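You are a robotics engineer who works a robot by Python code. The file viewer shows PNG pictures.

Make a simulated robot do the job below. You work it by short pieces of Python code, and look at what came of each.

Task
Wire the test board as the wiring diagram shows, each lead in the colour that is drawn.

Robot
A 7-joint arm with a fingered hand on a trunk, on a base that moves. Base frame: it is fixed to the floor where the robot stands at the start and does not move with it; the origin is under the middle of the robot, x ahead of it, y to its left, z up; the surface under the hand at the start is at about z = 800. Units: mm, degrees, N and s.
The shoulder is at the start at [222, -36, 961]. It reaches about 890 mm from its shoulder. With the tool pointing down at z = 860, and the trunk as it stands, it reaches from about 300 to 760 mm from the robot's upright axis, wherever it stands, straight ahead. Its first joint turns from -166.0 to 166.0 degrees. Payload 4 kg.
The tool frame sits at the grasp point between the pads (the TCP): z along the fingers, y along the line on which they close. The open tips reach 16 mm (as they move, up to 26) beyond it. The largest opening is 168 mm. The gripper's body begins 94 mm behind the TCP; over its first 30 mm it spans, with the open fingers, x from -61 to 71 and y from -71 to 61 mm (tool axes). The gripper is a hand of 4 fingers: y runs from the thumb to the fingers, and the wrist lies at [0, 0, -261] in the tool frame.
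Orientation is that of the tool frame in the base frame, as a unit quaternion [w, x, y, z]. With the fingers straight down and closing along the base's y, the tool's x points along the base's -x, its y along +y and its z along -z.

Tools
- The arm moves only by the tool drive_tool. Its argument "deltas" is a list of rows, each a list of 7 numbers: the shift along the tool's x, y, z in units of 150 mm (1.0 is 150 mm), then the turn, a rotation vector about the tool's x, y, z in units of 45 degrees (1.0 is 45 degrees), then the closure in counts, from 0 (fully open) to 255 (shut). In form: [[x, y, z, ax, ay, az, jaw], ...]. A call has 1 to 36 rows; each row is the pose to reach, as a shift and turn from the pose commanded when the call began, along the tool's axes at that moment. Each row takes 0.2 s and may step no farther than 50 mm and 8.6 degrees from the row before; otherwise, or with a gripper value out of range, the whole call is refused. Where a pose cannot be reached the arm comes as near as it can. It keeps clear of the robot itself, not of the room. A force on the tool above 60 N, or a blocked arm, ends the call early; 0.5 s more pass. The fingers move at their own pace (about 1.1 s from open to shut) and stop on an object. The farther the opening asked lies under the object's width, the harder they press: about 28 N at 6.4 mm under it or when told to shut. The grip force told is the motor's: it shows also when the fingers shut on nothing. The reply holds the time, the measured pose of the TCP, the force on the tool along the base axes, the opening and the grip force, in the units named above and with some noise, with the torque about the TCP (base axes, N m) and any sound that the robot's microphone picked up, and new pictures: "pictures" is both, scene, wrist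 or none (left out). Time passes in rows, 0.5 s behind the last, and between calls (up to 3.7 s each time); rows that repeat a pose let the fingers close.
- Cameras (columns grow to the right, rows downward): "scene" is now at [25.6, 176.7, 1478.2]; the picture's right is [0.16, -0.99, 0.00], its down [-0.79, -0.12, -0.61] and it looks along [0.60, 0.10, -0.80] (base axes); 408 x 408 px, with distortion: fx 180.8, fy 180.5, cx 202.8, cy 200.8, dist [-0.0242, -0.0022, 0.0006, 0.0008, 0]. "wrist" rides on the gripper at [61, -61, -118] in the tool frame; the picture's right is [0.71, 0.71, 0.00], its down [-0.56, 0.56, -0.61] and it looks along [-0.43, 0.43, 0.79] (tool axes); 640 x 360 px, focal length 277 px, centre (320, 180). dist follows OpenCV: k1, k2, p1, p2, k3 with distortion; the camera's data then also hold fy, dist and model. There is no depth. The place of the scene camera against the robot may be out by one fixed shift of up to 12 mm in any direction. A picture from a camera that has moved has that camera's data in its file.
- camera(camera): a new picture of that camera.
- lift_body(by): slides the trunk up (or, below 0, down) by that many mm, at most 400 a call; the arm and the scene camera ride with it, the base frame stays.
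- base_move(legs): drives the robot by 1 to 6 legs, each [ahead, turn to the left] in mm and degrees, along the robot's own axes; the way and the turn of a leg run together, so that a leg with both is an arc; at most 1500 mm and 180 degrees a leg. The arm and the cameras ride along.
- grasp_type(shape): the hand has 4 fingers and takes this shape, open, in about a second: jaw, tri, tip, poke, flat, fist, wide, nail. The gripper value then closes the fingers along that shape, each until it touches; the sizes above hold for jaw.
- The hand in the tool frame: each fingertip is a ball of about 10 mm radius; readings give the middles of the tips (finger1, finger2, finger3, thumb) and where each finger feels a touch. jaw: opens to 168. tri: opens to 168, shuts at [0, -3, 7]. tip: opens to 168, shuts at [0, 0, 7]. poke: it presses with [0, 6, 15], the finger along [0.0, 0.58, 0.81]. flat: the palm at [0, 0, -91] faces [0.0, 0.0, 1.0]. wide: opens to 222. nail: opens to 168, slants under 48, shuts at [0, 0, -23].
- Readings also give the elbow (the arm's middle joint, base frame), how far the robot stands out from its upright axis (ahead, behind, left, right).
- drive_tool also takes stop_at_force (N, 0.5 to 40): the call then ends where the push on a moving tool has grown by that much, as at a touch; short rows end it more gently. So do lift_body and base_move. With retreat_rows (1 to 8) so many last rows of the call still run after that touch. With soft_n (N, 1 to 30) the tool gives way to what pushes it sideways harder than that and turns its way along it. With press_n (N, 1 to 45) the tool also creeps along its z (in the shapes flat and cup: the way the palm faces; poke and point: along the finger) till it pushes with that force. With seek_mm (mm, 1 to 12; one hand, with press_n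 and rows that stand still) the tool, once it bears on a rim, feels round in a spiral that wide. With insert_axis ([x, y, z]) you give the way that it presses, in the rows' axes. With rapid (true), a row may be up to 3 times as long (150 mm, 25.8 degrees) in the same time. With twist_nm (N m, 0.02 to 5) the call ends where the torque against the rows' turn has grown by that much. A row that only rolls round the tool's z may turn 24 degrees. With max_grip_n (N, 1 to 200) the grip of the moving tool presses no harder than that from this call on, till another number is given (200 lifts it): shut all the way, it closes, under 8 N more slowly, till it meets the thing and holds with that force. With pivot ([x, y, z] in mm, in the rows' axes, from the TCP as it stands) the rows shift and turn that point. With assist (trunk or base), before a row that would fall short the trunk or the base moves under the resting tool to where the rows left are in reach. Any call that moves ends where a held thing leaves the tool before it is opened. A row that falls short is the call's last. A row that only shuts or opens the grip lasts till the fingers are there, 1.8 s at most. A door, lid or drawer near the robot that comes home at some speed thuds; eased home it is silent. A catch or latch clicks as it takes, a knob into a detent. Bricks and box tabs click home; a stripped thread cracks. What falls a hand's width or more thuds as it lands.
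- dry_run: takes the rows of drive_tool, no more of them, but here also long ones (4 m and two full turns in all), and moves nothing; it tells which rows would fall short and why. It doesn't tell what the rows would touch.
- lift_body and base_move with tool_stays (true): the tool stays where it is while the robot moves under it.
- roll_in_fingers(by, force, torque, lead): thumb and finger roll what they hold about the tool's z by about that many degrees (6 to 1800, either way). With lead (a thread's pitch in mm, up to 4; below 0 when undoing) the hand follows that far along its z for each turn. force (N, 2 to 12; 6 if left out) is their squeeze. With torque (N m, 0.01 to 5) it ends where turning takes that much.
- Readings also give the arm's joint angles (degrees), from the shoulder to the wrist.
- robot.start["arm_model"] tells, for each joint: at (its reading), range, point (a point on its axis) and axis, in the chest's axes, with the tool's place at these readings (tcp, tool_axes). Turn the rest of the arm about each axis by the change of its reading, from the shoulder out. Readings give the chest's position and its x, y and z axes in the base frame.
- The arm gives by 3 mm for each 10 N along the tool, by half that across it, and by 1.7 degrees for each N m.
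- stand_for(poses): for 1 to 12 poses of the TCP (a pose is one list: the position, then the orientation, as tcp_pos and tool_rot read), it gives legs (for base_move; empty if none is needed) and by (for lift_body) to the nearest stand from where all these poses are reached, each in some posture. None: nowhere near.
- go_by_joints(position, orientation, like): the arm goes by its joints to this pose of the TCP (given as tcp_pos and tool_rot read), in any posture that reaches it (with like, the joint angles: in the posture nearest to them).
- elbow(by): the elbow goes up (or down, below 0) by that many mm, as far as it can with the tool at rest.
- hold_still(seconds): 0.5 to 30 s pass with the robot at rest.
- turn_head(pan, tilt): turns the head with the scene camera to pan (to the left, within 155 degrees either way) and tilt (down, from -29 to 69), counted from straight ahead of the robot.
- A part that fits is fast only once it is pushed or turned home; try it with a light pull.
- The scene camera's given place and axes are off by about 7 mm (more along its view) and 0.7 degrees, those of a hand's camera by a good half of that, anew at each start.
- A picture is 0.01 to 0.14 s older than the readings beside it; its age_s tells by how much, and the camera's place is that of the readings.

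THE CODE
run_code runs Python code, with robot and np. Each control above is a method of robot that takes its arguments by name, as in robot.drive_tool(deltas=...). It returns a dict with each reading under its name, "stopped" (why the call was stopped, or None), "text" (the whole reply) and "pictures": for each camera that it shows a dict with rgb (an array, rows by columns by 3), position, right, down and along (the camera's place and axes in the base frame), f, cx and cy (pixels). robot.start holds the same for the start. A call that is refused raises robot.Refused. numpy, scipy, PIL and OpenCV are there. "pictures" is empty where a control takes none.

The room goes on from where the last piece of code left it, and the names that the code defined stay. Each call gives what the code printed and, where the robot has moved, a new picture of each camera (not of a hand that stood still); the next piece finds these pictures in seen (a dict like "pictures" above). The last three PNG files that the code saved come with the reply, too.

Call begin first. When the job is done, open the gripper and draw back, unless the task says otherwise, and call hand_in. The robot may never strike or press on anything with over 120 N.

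Request:
begin()

```text
The code runs in /workdir/runs/start0.
time_s: 0.0
tcp_pos: [409.8, 135.3, 1134.3]
tool_rot: [0.0, 0.0, 1.0, -0.001]
force: [-0.6, 0.7, 0.1]
wrist_torque: [0.0, 0.02, -0.01]
finger_gap: 167.8
grip_force: 0.0
shape: jaw
fingertips: [[92.7, 0.7, 6.6], [-0.6, 92.5, 5.9], [-93.4, -0.5, 6.2], [0.3, -92.9, 6.4]]
joint angles: [12.4, -54.6, -12.2, 91.2, 0.1, 101.0, -47.9]
elbow: [206.9, -51.1, 1304.2]
trunk travel left (down, up): [-525.0, 65.0]
robot x, y, heading: [-1.2, -2.4, -0.1]
stands out: [515.0, 255.0, 267.0, 267.0]
chest position: [-0.1, -0.0, 1041.3]
chest axes: [[1.0, 0.0, 0.0], [0.0, 1.0, -0.0001], [0.0, 0.0001, 1.0]]
head pan, tilt: [9.0, 52.7]
at 0 s; pictures: scene, wrist
```

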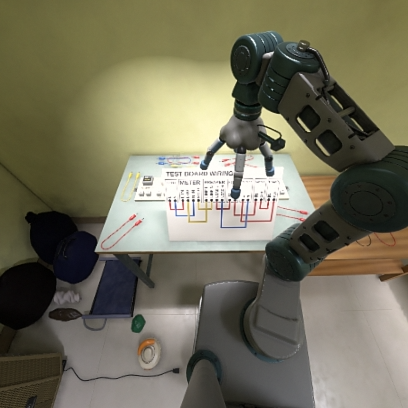

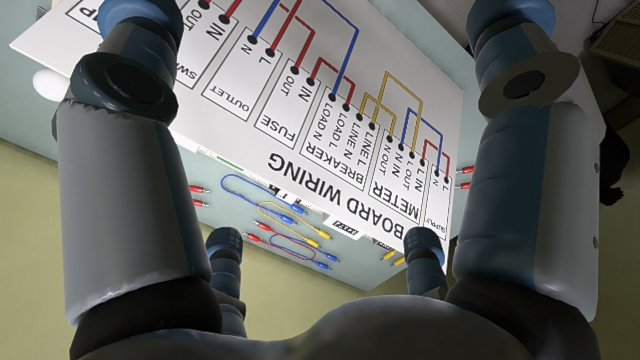

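```python
import numpy as np, cv2, pprint
from PIL import Image
s=robot.start
for k,v in s.items():
    if k!='pictures': print(k, v)
for k,p in s['pictures'].items():
    print(k,{a:(b if a!='rgb' else b.shape) for a,b in p.items()})
Image.fromarray(s['pictures']['scene']['rgb']).crop((80,120,340,280)).resize((1560,960),Image.LANCZOS).save('a.png')
Image.fromarray(s['pictures']['wrist']['rgb']).rotate(180).resize((1600,900),Image.LANCZOS).save('b.png')
print([m for m in dir(robot) if not m.startswith('_')])
```

```text
stopped None
text time_s: 0.0
tcp_pos: [409.8, 135.3, 1134.3]
tool_rot: [0.0, 0.0, 1.0, -0.001]
force: [-0.6, 0.7, 0.1]
wrist_torque: [0.0, 0.02, -0.01]
finger_gap: 167.8
grip_force: 0.0
shape: jaw
fingertips: [[92.7, 0.7, 6.6], [-0.6, 92.5, 5.9], [-93.4, -0.5, 6.2], [0.3, -92.9, 6.4]]
joint angles: [12.4, -54.6, -12.2, 91.2, 0.1, 101.0, -47.9]
elbow: [206.9, -51.1, 1304.2]
trunk travel left (down, up): [-525.0, 65.0]
robot x, y, heading: [-1.2, -2.4, -0.1]
stands out: [515.0, 255.0, 267.0, 267.0]
chest position: [-0.1, -0.0, 1041.3]
chest axes: [[1.0, 0.0, 0.0], [0.0, 1.0, -0.0001], [0.0, 0.0001, 1.0]]
head pan, tilt: [9.0, 52.7]
time_s 0.0
tcp_pos [409.8, 135.3, 1134.3]
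tool_rot [0.0, 0.0, 1.0, -0.001]
force [-0.6, 0.7, 0.1]
wrist_torque [0.0, 0.02, -0.01]
finger_gap 167.8
grip_force 0.0
shape jaw
fingertips [[92.7, 0.7, 6.6], [-0.6, 92.5, 5.9], [-93.4, -0.5, 6.2], [0.3, -92.9, 6.4]]
joint angles [12.4, -54.6, -12.2, 91.2, 0.1, 101.0, -47.9]
elbow [206.9, -51.1, 1304.2]
trunk travel left (down, up) [-525.0, 65.0]
robot x, y, heading [-1.2, -2.4, -0.1]
stands out [515.0, 255.0, 267.0, 267.0]
chest position [-0.1, -0.0, 1041.3]
chest axes [[1.0, 0.0, 0.0], [0.0, 1.0, -0.0001], [0.0, 0.0001, 1.0]]
head pan, tilt [9.0, 52.7]
arm_model {'at': [12.36, -54.6, -12.21, 91.18, 0.11, 101.03, -47.88], 'range': [[-164.0, 164.0], [-135.0, 135.0], [-84.0, 118.0], [2.0, 147.0], [-84.0, 84.0], [-115.0, 115.0], [-172.0, 172.0]], 'point': [[60.0, -0.1, -159.7], [222.1, -35.6, -79.7], [222.1, -35.6, 0.1], [207.1, -49.3, 264.0], [355.7, 85.7, 339.8], [410.2, 135.0, 354.1], [410.2, 135.0, 284.1]], 'axis': [[0.0, 0.0001, -1.0], [0.0, 0.0001, -1.0], [-0.6723, 0.7403, 0.0], [-0.6723, 0.7403, 0.0], [0.1417, 0.1287, -0.9815], [-0.6709, 0.7416, 0.0004], [-0.0003, 0.0003, -1.0]], 'slides': [False, False, False, False, False, False, False], 'tcp': [410.1, 135.0, 93.3], 'tool_axes': [[-1.0, -0.0002, 0.0003], [-0.0002, 1.0, 0.0003], [-0.0003, 0.0003, -1.0]]}
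scene {'position': array([  25.6,  176.7, 1478.2]), 'right': array([ 1.568e-01, -9.876e-01,  1.000e-04]), 'down': array([-0.7853, -0.1247, -0.6065]), 'along': array([ 0.599 ,  0.0951, -0.7951]), 'f': 180.8, 'cx': 202.8, 'cy': 200.8, 'fy': 180.5, 'dist': array([-0.0242, -0.0022,  0.0006,  0.0008,  0.    ]), 'model': 'radial', 'age_s': 0.091, 'rgb': (408, 408, 3)}
wrist {'position': array([ 348.6,   75.4, 1252.2]), 'right': array([-7.065e-01,  7.077e-01,  6.000e-04]), 'down': array([0.5582, 0.5568, 0.615 ]), 'along': array([ 0.4349,  0.4348, -0.7885]), 'f': 276.9, 'cx': 320.0, 'cy': 180.0, 'age_s': 0.104, 'rgb': (360, 640, 3)}
['Refused', 'start']
at 0 s; pictures: a.png, b.png
```

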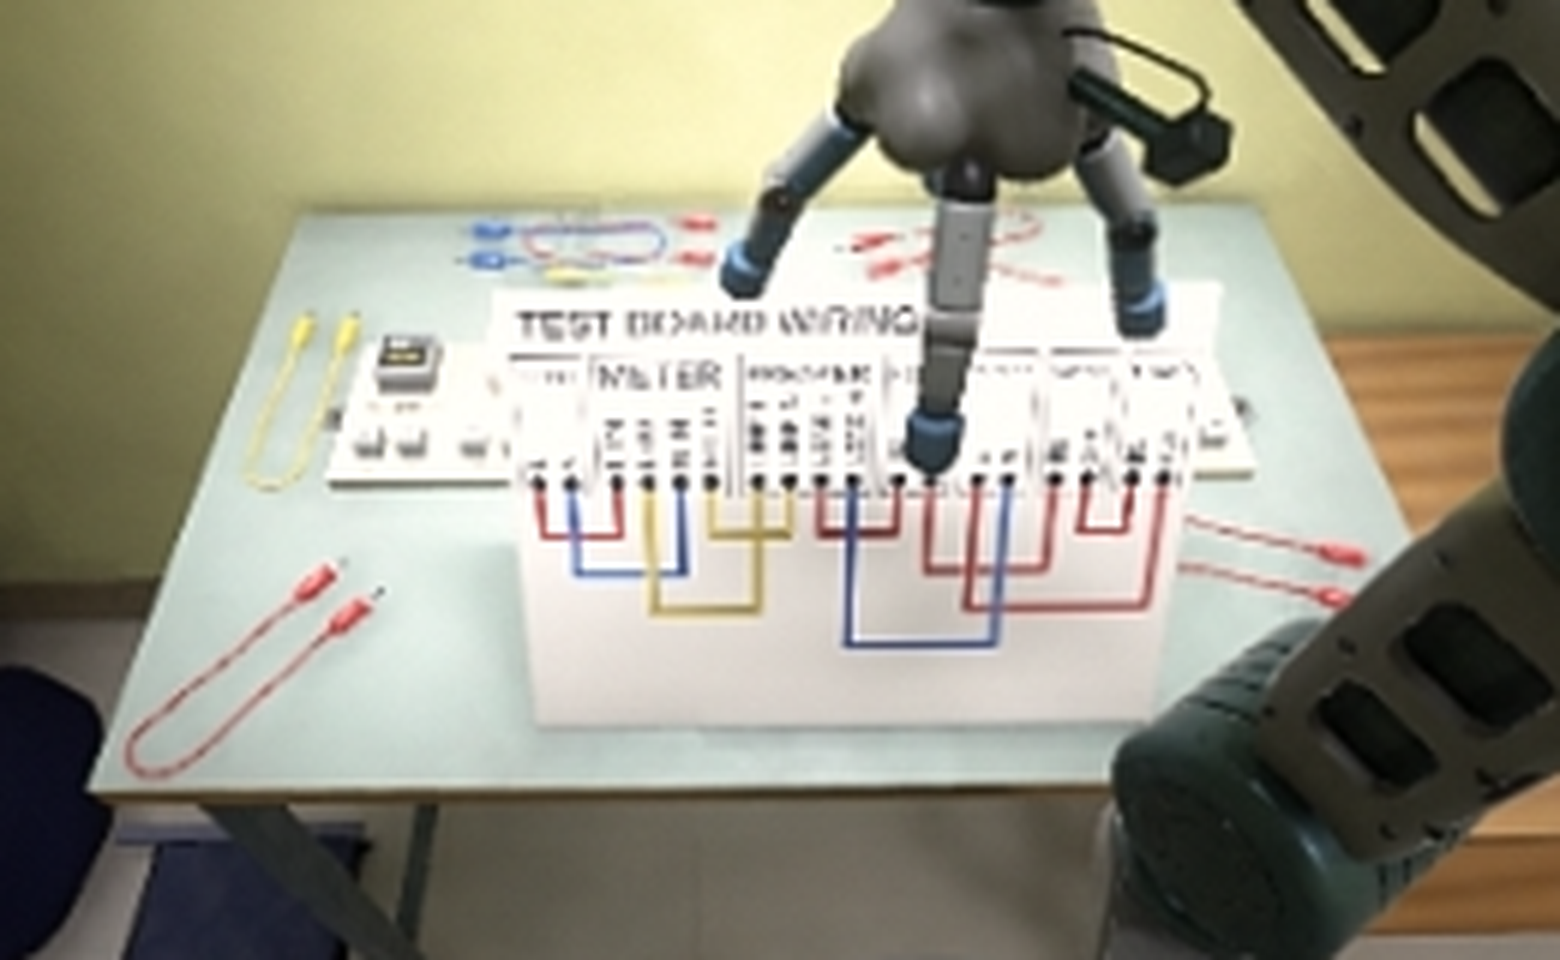

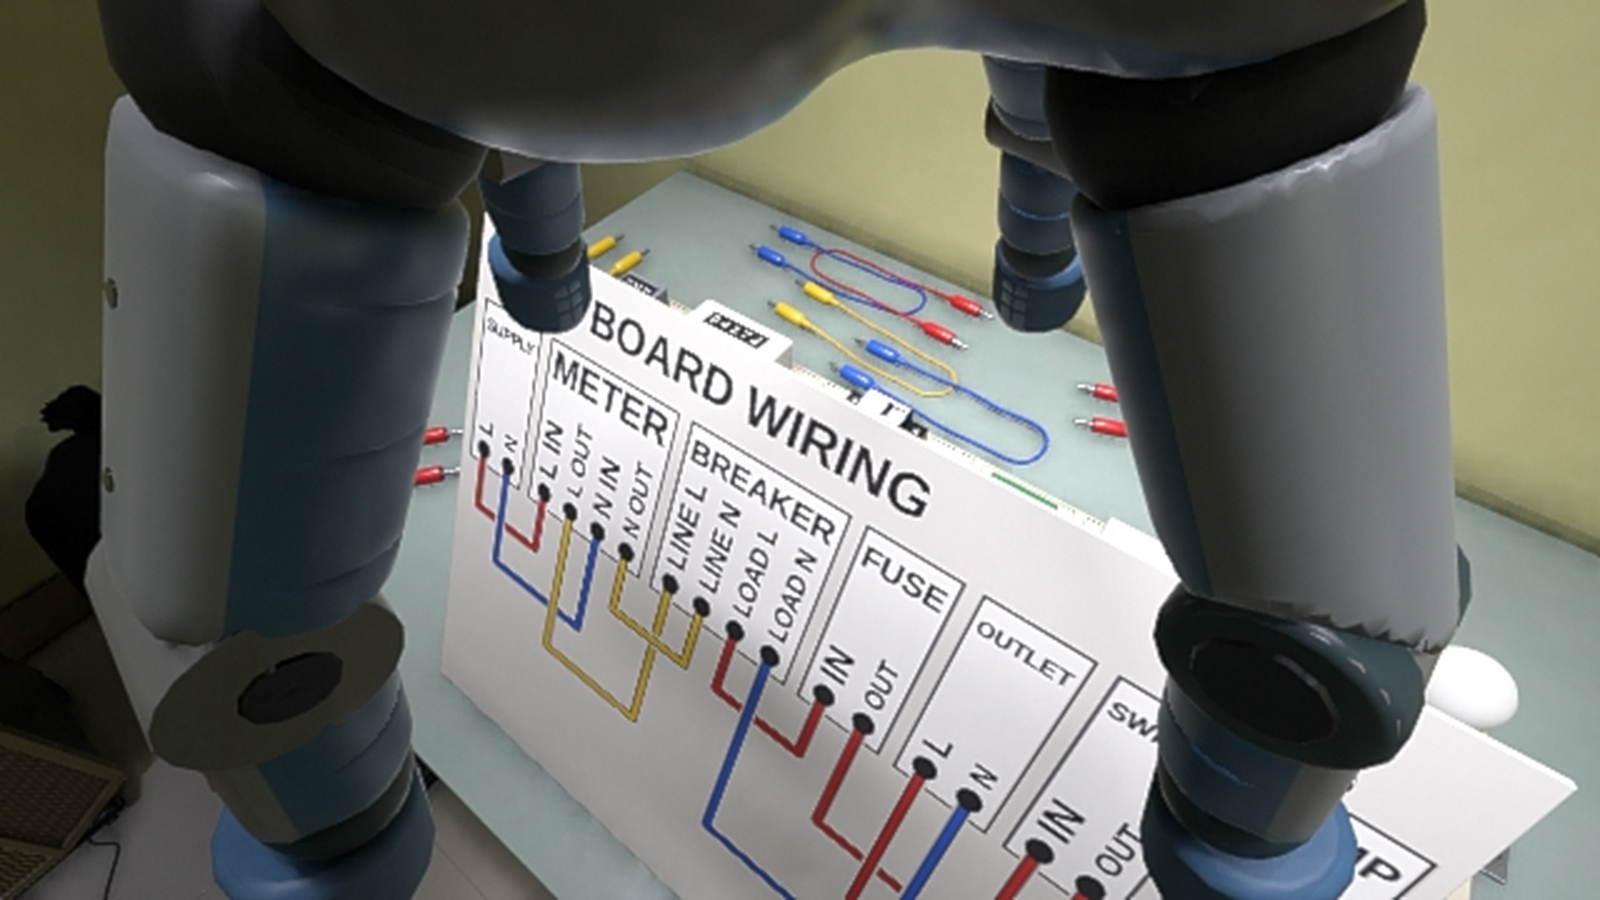

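```python
import pickle
from scipy.spatial.transform import Rotation as Rot
np.set_printoptions(precision=1,suppress=True,linewidth=160)
def ray(p,u,v):
    if 'dist' in p:
        K=np.array([[p['f'],0,p['cx']],[0,p.get('fy',p['f']),p['cy']],[0,0,1]])
        x,y=cv2.undistortPoints(np.array([[[u,v]]],float),K,np.array(p['dist'],float))[0,0]
    else:
        x=(u-p['cx'])/p['f']; y=(v-p['cy'])/p['f']
    d=np.array(p['along'])+x*np.array(p['right'])+y*np.array(p['down'])
    return np.array(p['position'],float), d/np.linalg.norm(d)
def onz(p,u,v,z=800):
    o,d=ray(p,u,v); return o+d*(z-o[2])/d[2]
def proj(p,P):
    P=np.atleast_2d(np.array(P,float))-p['position']
    c=np.stack([P@p['right'],P@p['down'],P@p['along']],1)
    x=c[:,0]/c[:,2]; y=c[:,1]/c[:,2]
    if 'dist' in p:
        k1,k2,p1,p2,k3=p['dist']; r=x*x+y*y; f=1+k1*r+k2*r*r
        x,y=x*f+2*p1*x*y+p2*(r+2*x*x), y*f+p1*(r+2*y*y)+2*p2*x*y
    return np.stack([x*p['f']+p['cx'],y*p.get('fy',p['f'])+p['cy']],1)
def tri(obs):
    A=np.zeros((3,3)); b=np.zeros(3); rs=[]
    for p,u,v in obs:
        o,d=ray(p,u,v); M=np.eye(3)-np.outer(d,d); A+=M; b+=M@o; rs.append((o,M))
    X=np.linalg.solve(A,b)
    return X,[round(float(np.linalg.norm(M@(X-o))),1) for o,M in rs]
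S0=s['pictures']['scene']; W0=s['pictures']['wrist']
f=lambda x,y:(80+x/6,120+y/6)
g=lambda x,y:(640-x/2.5,360-y/2.5)
for n,xy in dict(tFL=(92,792),tBL=(302,213),tBR=(1258,205),cardBL=(537,724),cardBR=(1150,720),boardFL=(330,485),boardFR=(1253,472),redp=(320,580),yel=(300,330),redR=(1340,552),blue=(490,232)).items():
    print(n,onz(S0,*f(*xy)))
print('cardTL',tri([(S0,*f(492,288)),(W0,*g(487,210))]))
print('cardTR',tri([(S0,*f(1223,283)),(W0,*g(1577,783))]))
print('cardBL',tri([(S0,*f(537,724)),(W0,*g(443,675))]))
print('tBL',tri([(S0,*f(302,213)),(W0,*g(683,171))]))
```

```text
tFL [221.1 634.2 800. ]
tBL [801.4 731.7 800. ]
tBR [ 961.6 -195.9  800. ]
cardBL [314.8 359.  800. ]
cardBR [382.4 -49.7 800. ]
boardFL [486. 575. 800.]
boardFR [ 613.9 -146.6  800. ]
redp [400.6 548.6 800. ]
yel [646.8 668.2 800. ]
redR [ 545.  -202.3  800. ]
blue [801.5 540.  800. ]
cardTL (array([ 448.6,  381.1, 1067.4]), [0.7, 0.7])
cardTR (array([ 474.6,   -4.9, 1106.6]), [3.5, 3.5])
cardBL (array([302.4, 349.2, 822.1]), [4.4, 4.4])
tBL (array([807.4, 736.1, 794.1]), [0.5, 0.5])
at 0 s; pictures: none, as the robot has not moved
```

```python
ims=[]
for pan,tilt in [(60,45),(-45,45),(9,69),(9,45)]:
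    r=robot.turn_head(pan=pan,tilt=tilt); ims.append(r['pictures']['scene']['rgb'])
print(r['text'])
Image.fromarray(np.vstack([np.hstack(ims[:2]),np.hstack(ims[2:])])).resize((1400,1400),Image.LANCZOS).save('a.png')
```

```text
time_s: 6.7
tcp_pos: [409.9, 135.3, 1134.3]
tool_rot: [0.0, 0.0, 1.0, -0.001]
force: [-0.9, -0.6, 0.7]
wrist_torque: [-0.03, 0.01, -0.02]
finger_gap: 167.8
grip_force: 0.1
shape: jaw
fingertips: [[92.7, 0.7, 6.6], [-0.6, 92.5, 5.9], [-93.4, -0.5, 6.2], [0.3, -92.9, 6.4]]
joint angles: [12.4, -54.6, -12.2, 91.2, 0.1, 101.0, -47.9]
elbow: [206.9, -51.1, 1304.2]
trunk travel left (down, up): [-525.0, 65.0]
robot x, y, heading: [-1.2, -2.4, -0.1]
stands out: [515.0, 255.0, 267.0, 267.0]
chest position: [-0.1, -0.0, 1041.3]
chest axes: [[1.0, 0.0, 0.0], [0.0, 1.0, -0.0001], [0.0, 0.0001, 1.0]]
head pan, tilt: [8.9, 45.0]
at 7 s; pictures: scene, wrist, a.png
```

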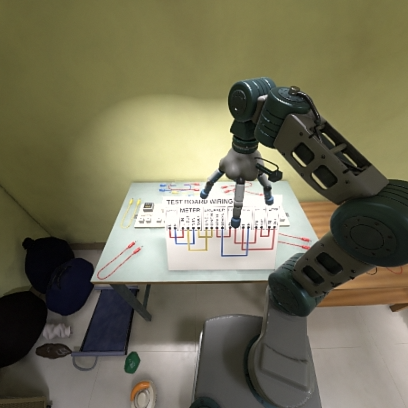

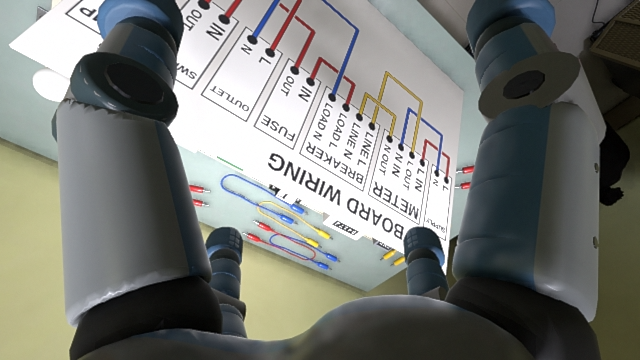

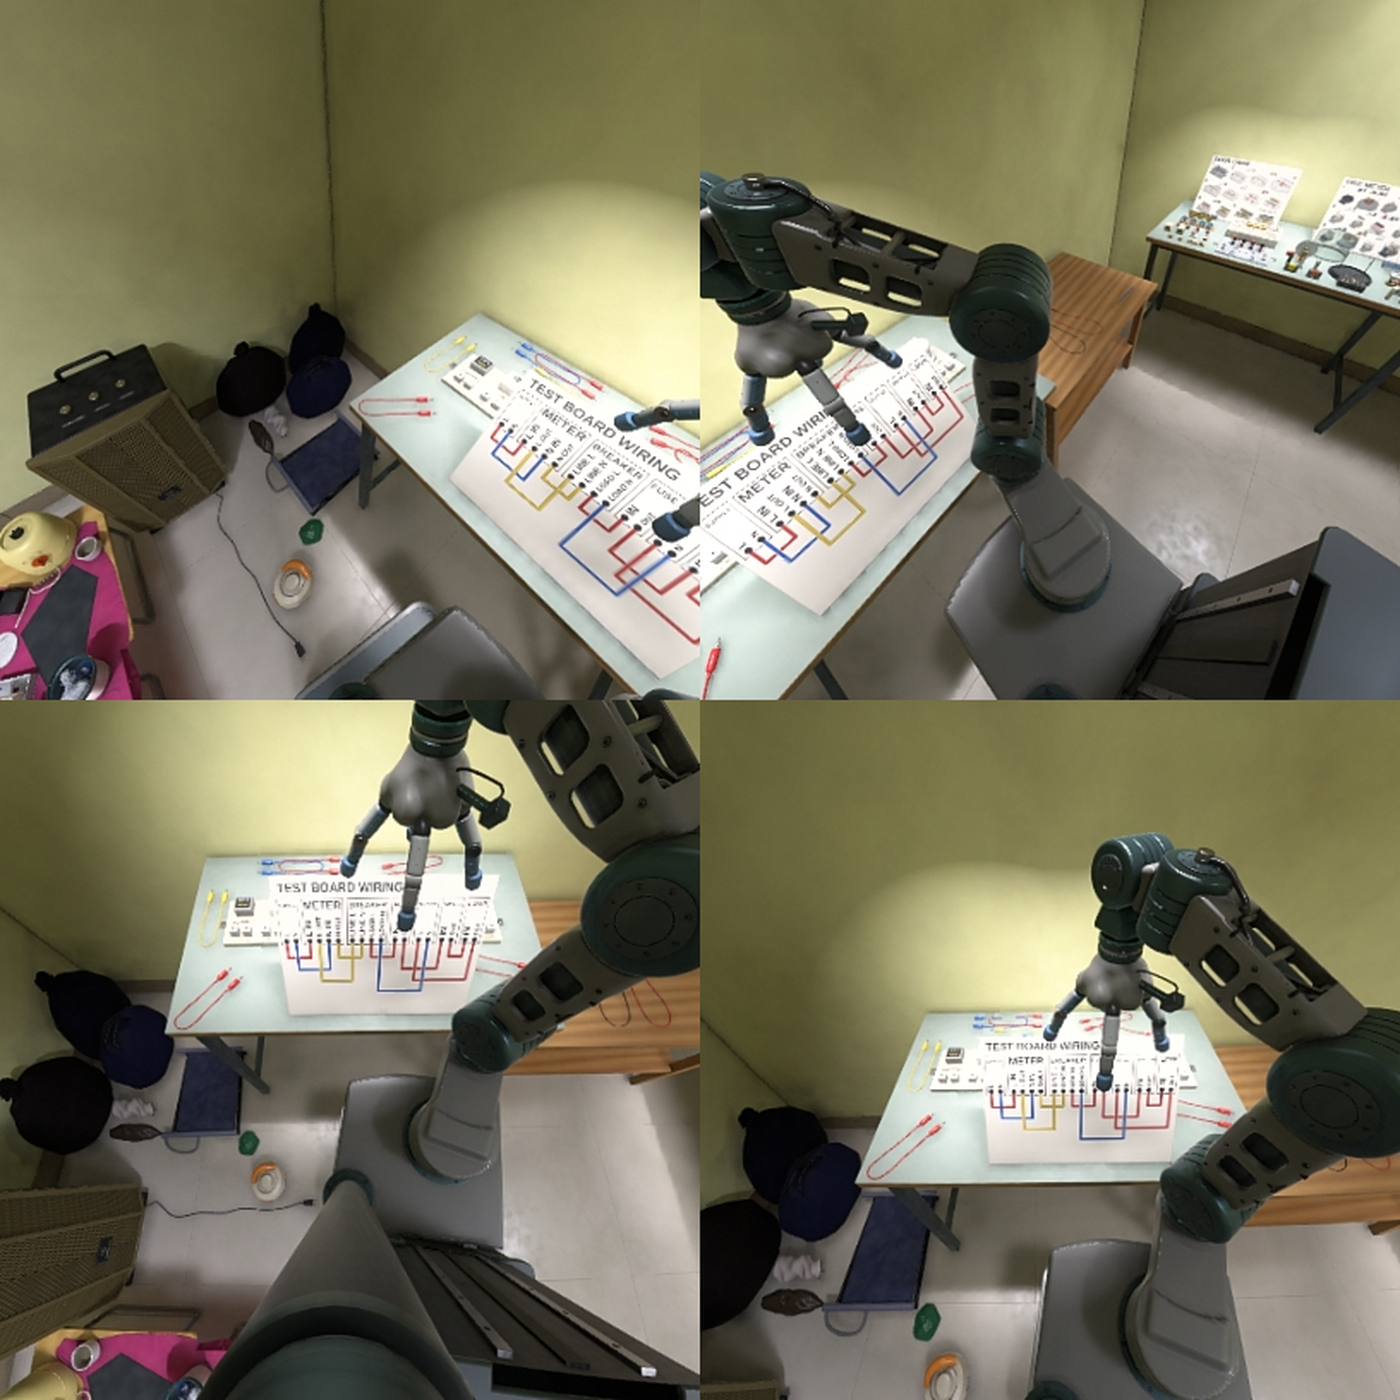

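```python
def q2R(q): return Rot.from_quat([q[1],q[2],q[3],q[0]]).as_matrix()
def R2q(R):
    x,y,z,w=Rot.from_matrix(R).as_quat(); return [float(w),float(x),float(y),float(z)]
ST={'r':s,'jaw':0}
def upd(r): ST['r']=r; return r
def cur(): r=ST['r']; return np.array(r['tcp_pos'],float), q2R(r['tool_rot'])
def brief(r=None):
    r=r or ST['r']
    print('t',r['time_s'],'tcp',r['tcp_pos'],'q',r['tool_rot'],'F',r['force'],'gap',r['finger_gap'],'gf',r['grip_force'],'stop',r['stopped'],'\n   J',r['joint angles'],'elbow',r['elbow'])
def Rz(a): return Rot.from_euler('z',a,degrees=True).as_matrix()
def Rax(ax,a): ax=np.array(ax,float); return Rot.from_rotvec(ax/np.linalg.norm(ax)*np.radians(a)).as_matrix()
RD=np.diag([-1.,1,-1])
def down(yaw): return Rz(yaw)@RD
def mkrows(wps,step=30,astep=7.5,jaw=None,start=None):
    p0,R0=start or cur(); jaw=ST['jaw'] if jaw is None else jaw
    rows=[]; pa,Ra=p0,R0
    for pb,Rb in wps:
        pb=np.array(pb,float); Rb=Ra if Rb is None else Rb
        rv=Rot.from_matrix(Ra.T@Rb).as_rotvec()
        n=max(1,int(np.ceil(max(np.linalg.norm(pb-pa)/step,np.degrees(np.linalg.norm(rv))/astep))))
        for i in range(1,n+1):
            p=pa+(pb-pa)*i/n; R=Ra@Rot.from_rotvec(rv*i/n).as_matrix()
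            rows.append([*map(float,R0.T@(p-p0)/150),*map(float,np.degrees(Rot.from_matrix(R0.T@R).as_rotvec())/45),float(jaw)])
        pa,Ra=pb,Rb
    return rows
def go(p,R=None,step=30,astep=7.5,jaw=None,pics='none',**kw):
    if jaw is not None: ST['jaw']=jaw
    while True:
        rows=mkrows([(p,R)],step,astep)
        r=upd(robot.drive_tool(deltas=rows[:36],pictures=pics,**kw))
        if r['stopped']: print('STOPPED',r['stopped']); return r
        if len(rows)<=36: return r
PICS={}
def snap(name=None,cam='wrist'):
    r=robot.camera(camera=cam); p=r['pictures'][cam]
    if name: PICS[name]=p
    return p
def save(p,fn='a.png',k=2.5,rot=0,crop=None):
    im=Image.fromarray(p['rgb'] if isinstance(p,dict) else p)
    if crop: im=im.crop(crop)
    im=im.resize((int(im.width*k),int(im.height*k)),Image.LANCZOS)
    if rot: im=im.rotate(rot,expand=True)
    im.save(fn)
r=upd(robot.lift_body(by=65)); brief()
print(robot.dry_run(deltas=mkrows([([480,135,1250],RD)]))['text'])
r=robot.camera(camera='wrist'); print(r.keys())
```

```text
t 8.0 tcp [410.3, 134.9, 1198.3] q [0.0, 0.0, 1.0, -0.001] F [0.8, 0.9, 1.5] gap 167.8 gf 0.0 stop None 
   J [12.2, -54.4, -12.1, 90.5, 0.1, 101.6, -47.9] elbow [207.0, -46.5, 1367.3]
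every row is in reach
fingertips at the last pose, as now bent (base frame): [[387.0, 135.0, 1244.0], [480.0, 228.0, 1244.0], [573.0, 135.0, 1244.0], [480.0, 42.0, 1244.0]]
dict_keys(['stopped', 'text', 'taken', 'pictures'])
at 8 s; pictures: scene, wrist
```

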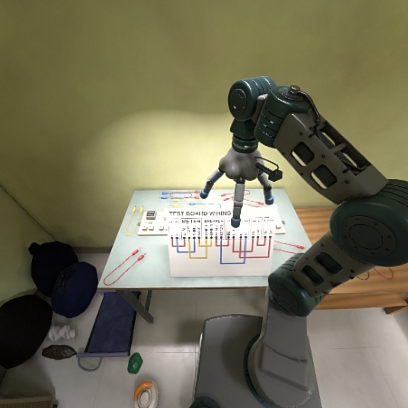

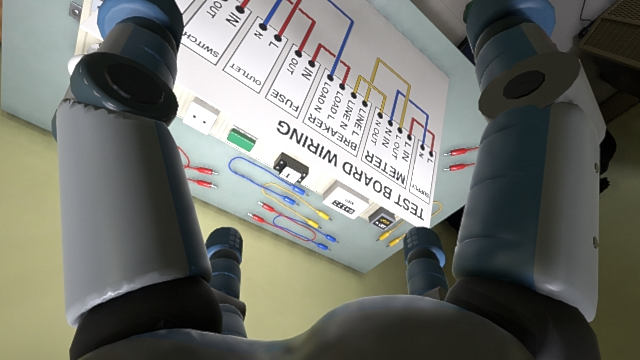

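```python
PICS['w1']=snap(); PICS['s1']=snap(cam='scene')
go([400,150,1230],down(-36)); brief(); p=snap('w2'); save(p,'a.png',rot=180)
go([420,0,1230],down(-36)); brief(); p=snap('w3'); save(p,'b.png',rot=180)
go([580,150,1230],down(-36)); brief(); p=snap('w4'); save(p,'c.png',rot=180)
```

```text
t 9.6 tcp [399.9, 149.6, 1230.8] q [0.0, 0.309, 0.951, 0.0] F [-0.4, -0.4, -0.7] gap 167.8 gf 0.0 stop None 
   J [4.0, -46.8, -12.7, 84.2, -0.2, 108.4, -11.0] elbow [208.9, -26.1, 1367.6]
t 11.3 tcp [419.4, 1.5, 1229.9] q [0.0, 0.308, 0.951, 0.002] F [-0.1, 0.1, -0.1] gap 167.8 gf 0.1 stop None 
   J [25.4, -44.3, -16.6, 88.5, 0.2, 107.9, -35.4] elbow [171.2, -83.7, 1369.2]
t 13.8 tcp [581.7, 151.1, 1229.0] q [-0.002, 0.309, 0.951, -0.001] F [-0.9, 0.2, -0.2] gap 167.8 gf 0.0 stop None 
   J [-13.9, -3.1, 22.5, 42.1, 0.1, 115.6, -37.0] elbow [353.0, 79.3, 1335.0]
at 14 s; pictures: scene, wrist, a.png, b.png, c.png
```

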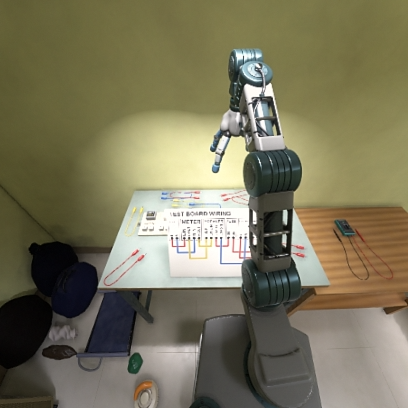

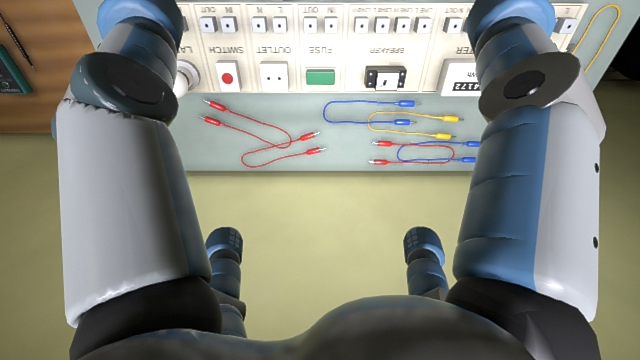

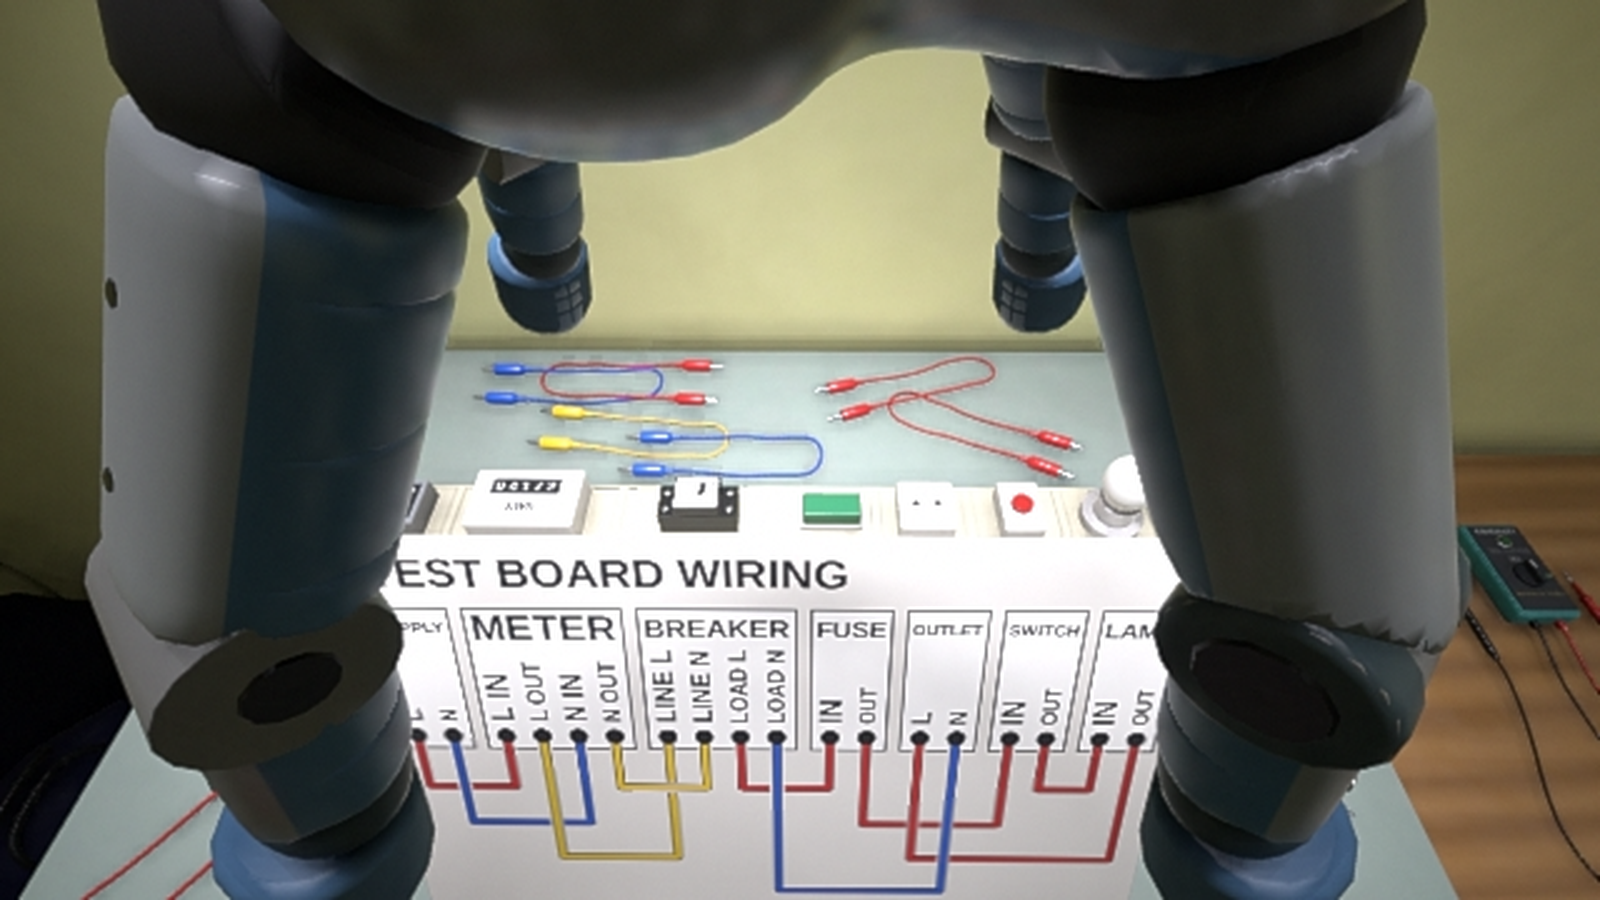

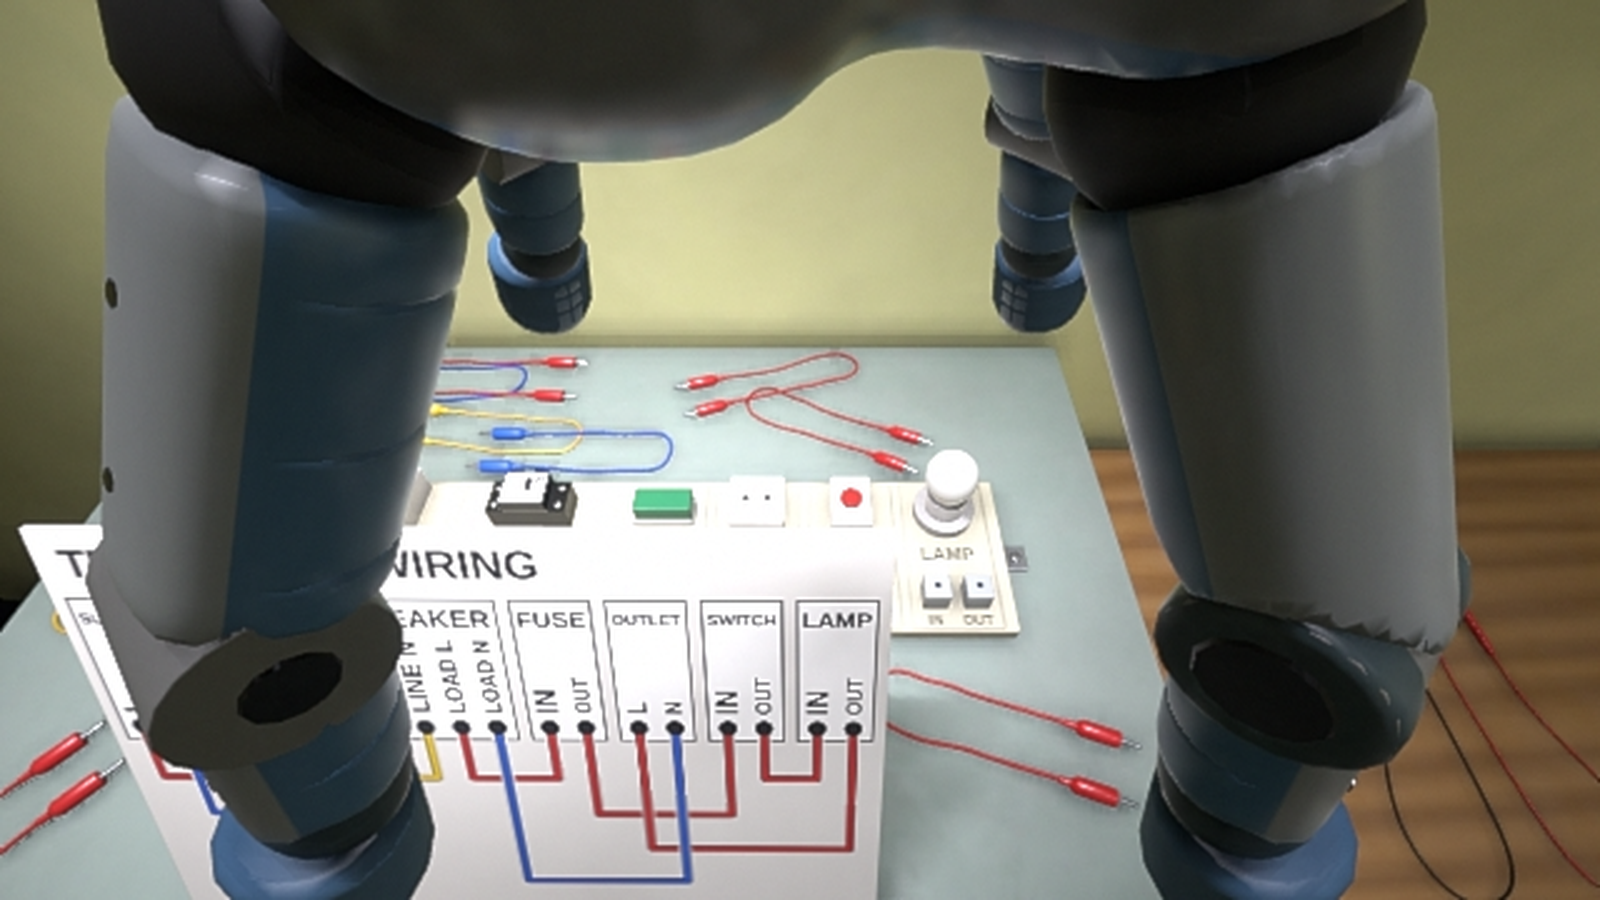

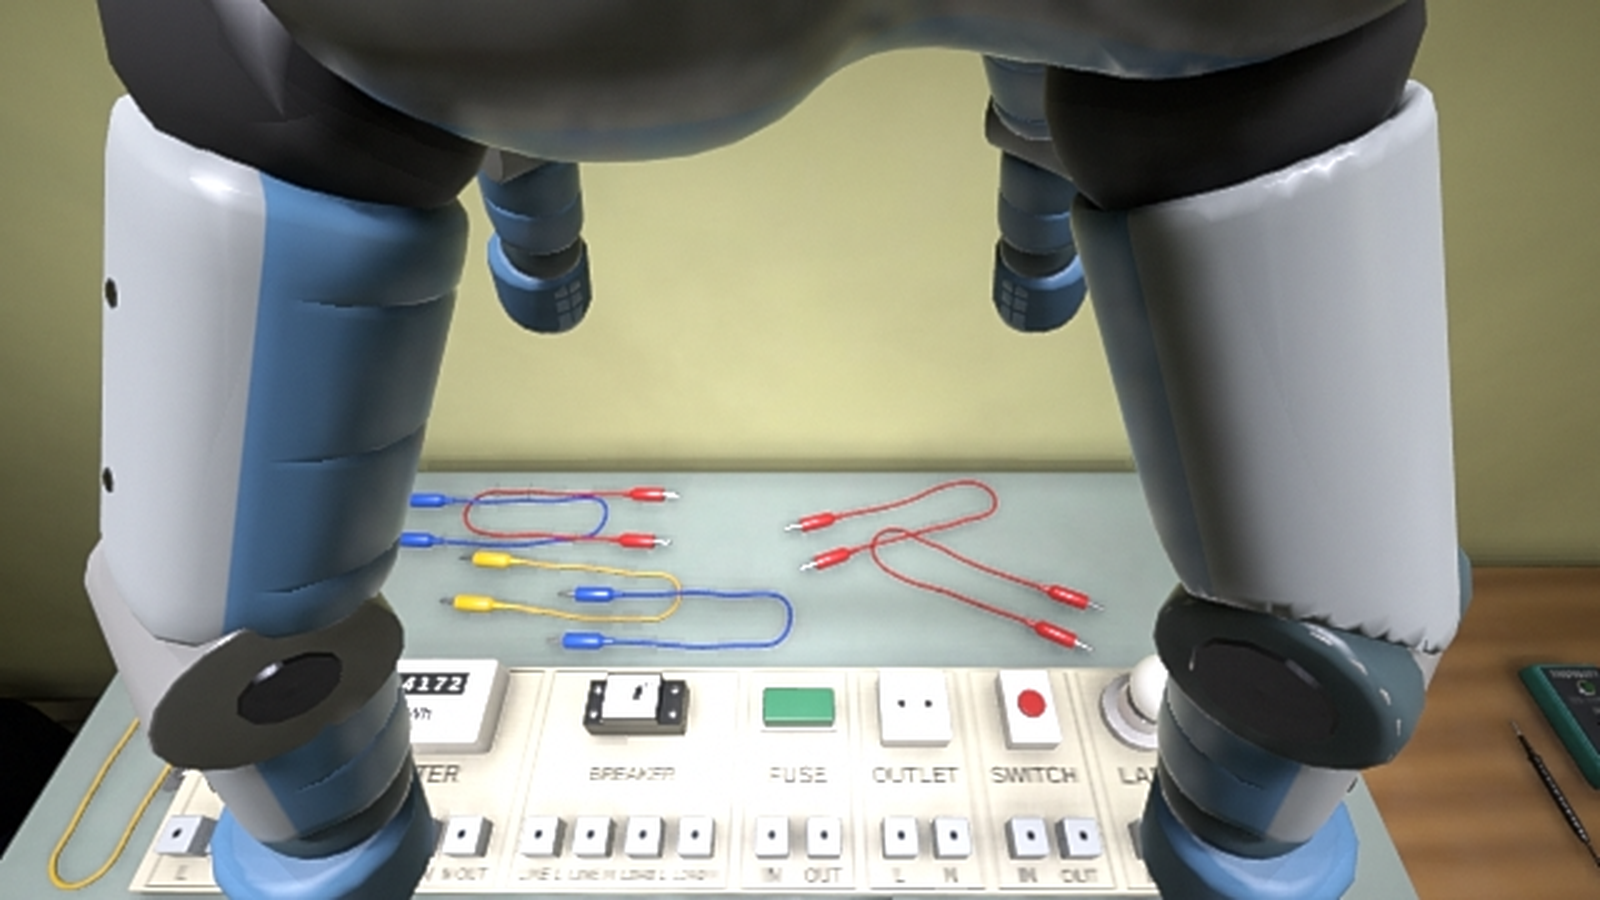

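```python
w2,w3,w4=PICS['w2'],PICS['w3'],PICS['w4']
def T(*a): 
    X,res=tri([(p,*g(x,y)) for p,x,y in a]); return X,res
print('card TL',T((w3,20,525),(W0,487,210)))
print('card TR',T((w3,897,530),(W0,1577,783)))
print('fuse IN dot',T((w3,549,728),(w2,829,737),(W0,822,696)))
print('LOAD N dot',T((w3,498,728),(w2,777,737),(W0,768,657)))
print('blue corner',T((w3,529,881),(w2,779,889),(W0,708,823)))
print('blue corner R',T((w3,690,881),(w2,941,890)))
print('outlet holes',T((w3,745,497),(w2,915,503),(w4,901,703)))
print('switch btn',T((w3,851,497),(w2,1022,503),(w4,1031,703)))
print('red plug',T((w3,703,382),(w2,842,385),(w4,818,521)))
print('red plug',T((w3,906,434),(w2,1054,438),(w4,1069,596)))
print('blue plug',T((w3,496,466),(w2,651,469),(w4,583,640)))
print('bulb',T((w3,952,476),(w2,1128,481)))
for n,p,x,y,z in [('lampIN',w3,938,584,835),('lampOUT',w3,980,584,835),('supL',w4,177,833,835),('fuseIN',w4,771,835,835),('fuseOUT',w4,824,835,835),('tBR',w3,1055,347,800),('tback',w4,800,473,800),('boardFR',w3,1018,633,812),('boardBR',w3,990,484,812),('boardFL',w4,130,890,812),('pl a',w4,563,642,805),('pl b',w4,603,640,805),('pl tip',w4,547,642,805),('pl e',w4,615,640,805)]:
    print(n,onz(p,*g(x,y),z))
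```

```text
card TL (array([ 441.5,  362.6, 1078.4]), [0.8, 0.8])
card TR (array([ 507.5,  -29.6, 1070.9]), [1.2, 1.2])
fuse IN dot (array([423.1, 138.9, 959.5]), [1.4, 0.9, 1.4])
LOAD N dot (array([419. , 166.9, 958.4]), [1.4, 0.7, 0.9])
blue corner (array([360.9, 158.1, 853.3]), [2.4, 0.5, 2.3])
blue corner R (array([374.8,  61.8, 855.8]), [0.9, 0.9])
outlet holes (array([669.8,  90.8, 832.5]), [1.1, 0.3, 0.9])
switch btn (array([684.1,  -3.1, 833.7]), [1.2, 0.4, 1.1])
red plug (array([838.5, 175.4, 794.2]), [2.6, 1.1, 1.5])
red plug (array([795.2, -49. , 798.3]), [1.3, 0.5, 1.5])
blue plug (array([691.8, 349.3, 798. ]), [2.8, 2.7, 2.0])
bulb (array([699.7, -86.3, 862.5]), [0.5, 0.5])
lampIN [608.6 -82.  835. ]
lampOUT [ 614.  -115.8  835. ]
supL [511.5 554.5 835. ]
fuseIN [570.9 169.1 835. ]
fuseOUT [576.3 134.8 835. ]
tBR [ 946.9 -206.7  800. ]
tback [888.4 199.7 800. ]
boardFR [ 587.1 -151.   812. ]
boardBR [ 733.6 -129.7  812. ]
boardFL [477.5 580.4 812. ]
pl a [686.2 364.1 805. ]
pl b [692.9 332.3 805. ]
pl tip [684.1 377.  805. ]
pl e [694.4 322.6 805. ]
at 14 s; pictures: none, as the robot has not moved
```

```python
go([450,200,1230],down(-36)); brief()
def grip(j,n=1,**kw):
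    ST['jaw']=j
    return upd(robot.drive_tool(deltas=[[0,0,0,0,0,0,float(j)]]*n,pictures='none',**kw))
ims=[];sc=[]
for sh in ['tip','nail','tri']:
    r=upd(robot.grasp_type(shape=sh)); ST['jaw']=0
    print(sh,r['finger_gap'],r['fingertips'])
    row=[];row2=[]
    for j in [128,200,235,255]:
        r=grip(j); print('  ',j,r['finger_gap'],r['fingertips'])
        if j in (200,255):
            row.append(snap()['rgb']); row2.append(snap(cam='scene')['rgb'][60:220,130:290])
    ims.append(np.hstack(row)); sc.append(np.hstack(row2))
save(np.vstack(ims),'a.png',k=1.2); save(np.vstack(sc),'b.png',k=2.5)
```

```text
t 15.3 tcp [449.1, 198.5, 1231.3] q [0.002, 0.311, 0.951, -0.001] F [0.0, 0.2, 1.0] gap 167.8 gf 0.0 stop None 
   J [-23.5, -5.5, -6.1, 78.5, -0.6, 107.4, -24.3] elbow [220.0, 70.7, 1370.5]
tip 167.8 [[120.7, 0.0, -8.9], [-0.6, 92.5, 5.9], [-121.9, 0.1, -11.7], [0.3, -92.9, 6.4]]
   128 82.3 [[123.2, 0.5, -13.6], [-0.5, 50.5, 7.3], [-124.2, 0.0, -12.4], [-0.5, -50.9, 6.9]]
   200 37.7 [[123.2, 0.5, -13.6], [0.1, 26.0, 6.2], [-122.6, 0.2, -12.5], [-0.4, -27.3, 5.7]]
   235 15.1 [[114.7, -0.4, -5.7], [-0.2, 6.2, 0.3], [-116.0, -0.3, -5.8], [0.0, -8.5, 1.9]]
   255 0.2 [[119.2, 0.4, -8.4], [0.4, 6.8, 6.1], [-117.4, 0.1, -7.5], [0.3, -6.1, 5.1]]
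nail 166.6 [[122.3, 0.1, -11.9], [-0.3, 84.9, 10.1], [-123.9, 0.3, -12.5], [0.0, -89.2, 8.6]]
   128 83.1 [[124.3, 0.1, -12.4], [-0.1, 51.1, 6.8], [-123.7, -0.1, -12.4], [0.5, -51.1, 6.2]]
   200 37.0 [[124.1, -0.2, -11.8], [-0.1, 27.4, -22.8], [-123.7, -0.1, -12.4], [0.4, -28.2, -22.9]]
   235 12.1 [[122.4, -1.1, -10.5], [-0.6, 14.8, -24.9], [-123.7, -0.8, -12.3], [0.2, -15.0, -24.2]]
   255 0.0 [[117.7, -0.3, -7.9], [0.4, 6.8, -25.3], [-118.8, 0.5, -7.9], [0.3, -5.7, -25.3]]
tri 167.0 [[94.9, -0.1, 5.9], [0.3, 87.6, 9.6], [-94.5, -0.1, 6.3], [0.3, -88.9, 7.8]]
   128 82.3 [[50.9, -0.5, 6.3], [0.0, 51.0, 6.1], [-51.0, -0.6, 6.8], [0.2, -50.9, 7.1]]
   200 35.0 [[25.6, 0.4, 5.7], [-0.6, 26.1, 5.8], [-26.3, 0.5, 6.8], [0.1, -27.7, 7.0]]
   235 13.8 [[14.3, -0.3, 6.1], [-0.5, 15.6, 6.0], [-14.0, -0.1, 5.8], [-0.1, -14.9, 6.6]]
   255 0.0 [[10.1, 0.3, 7.8], [-0.5, 10.1, 8.2], [-9.5, -0.5, 8.6], [0.1, -9.0, 7.9]]
at 37 s; pictures: scene, wrist, a.png, b.png
```

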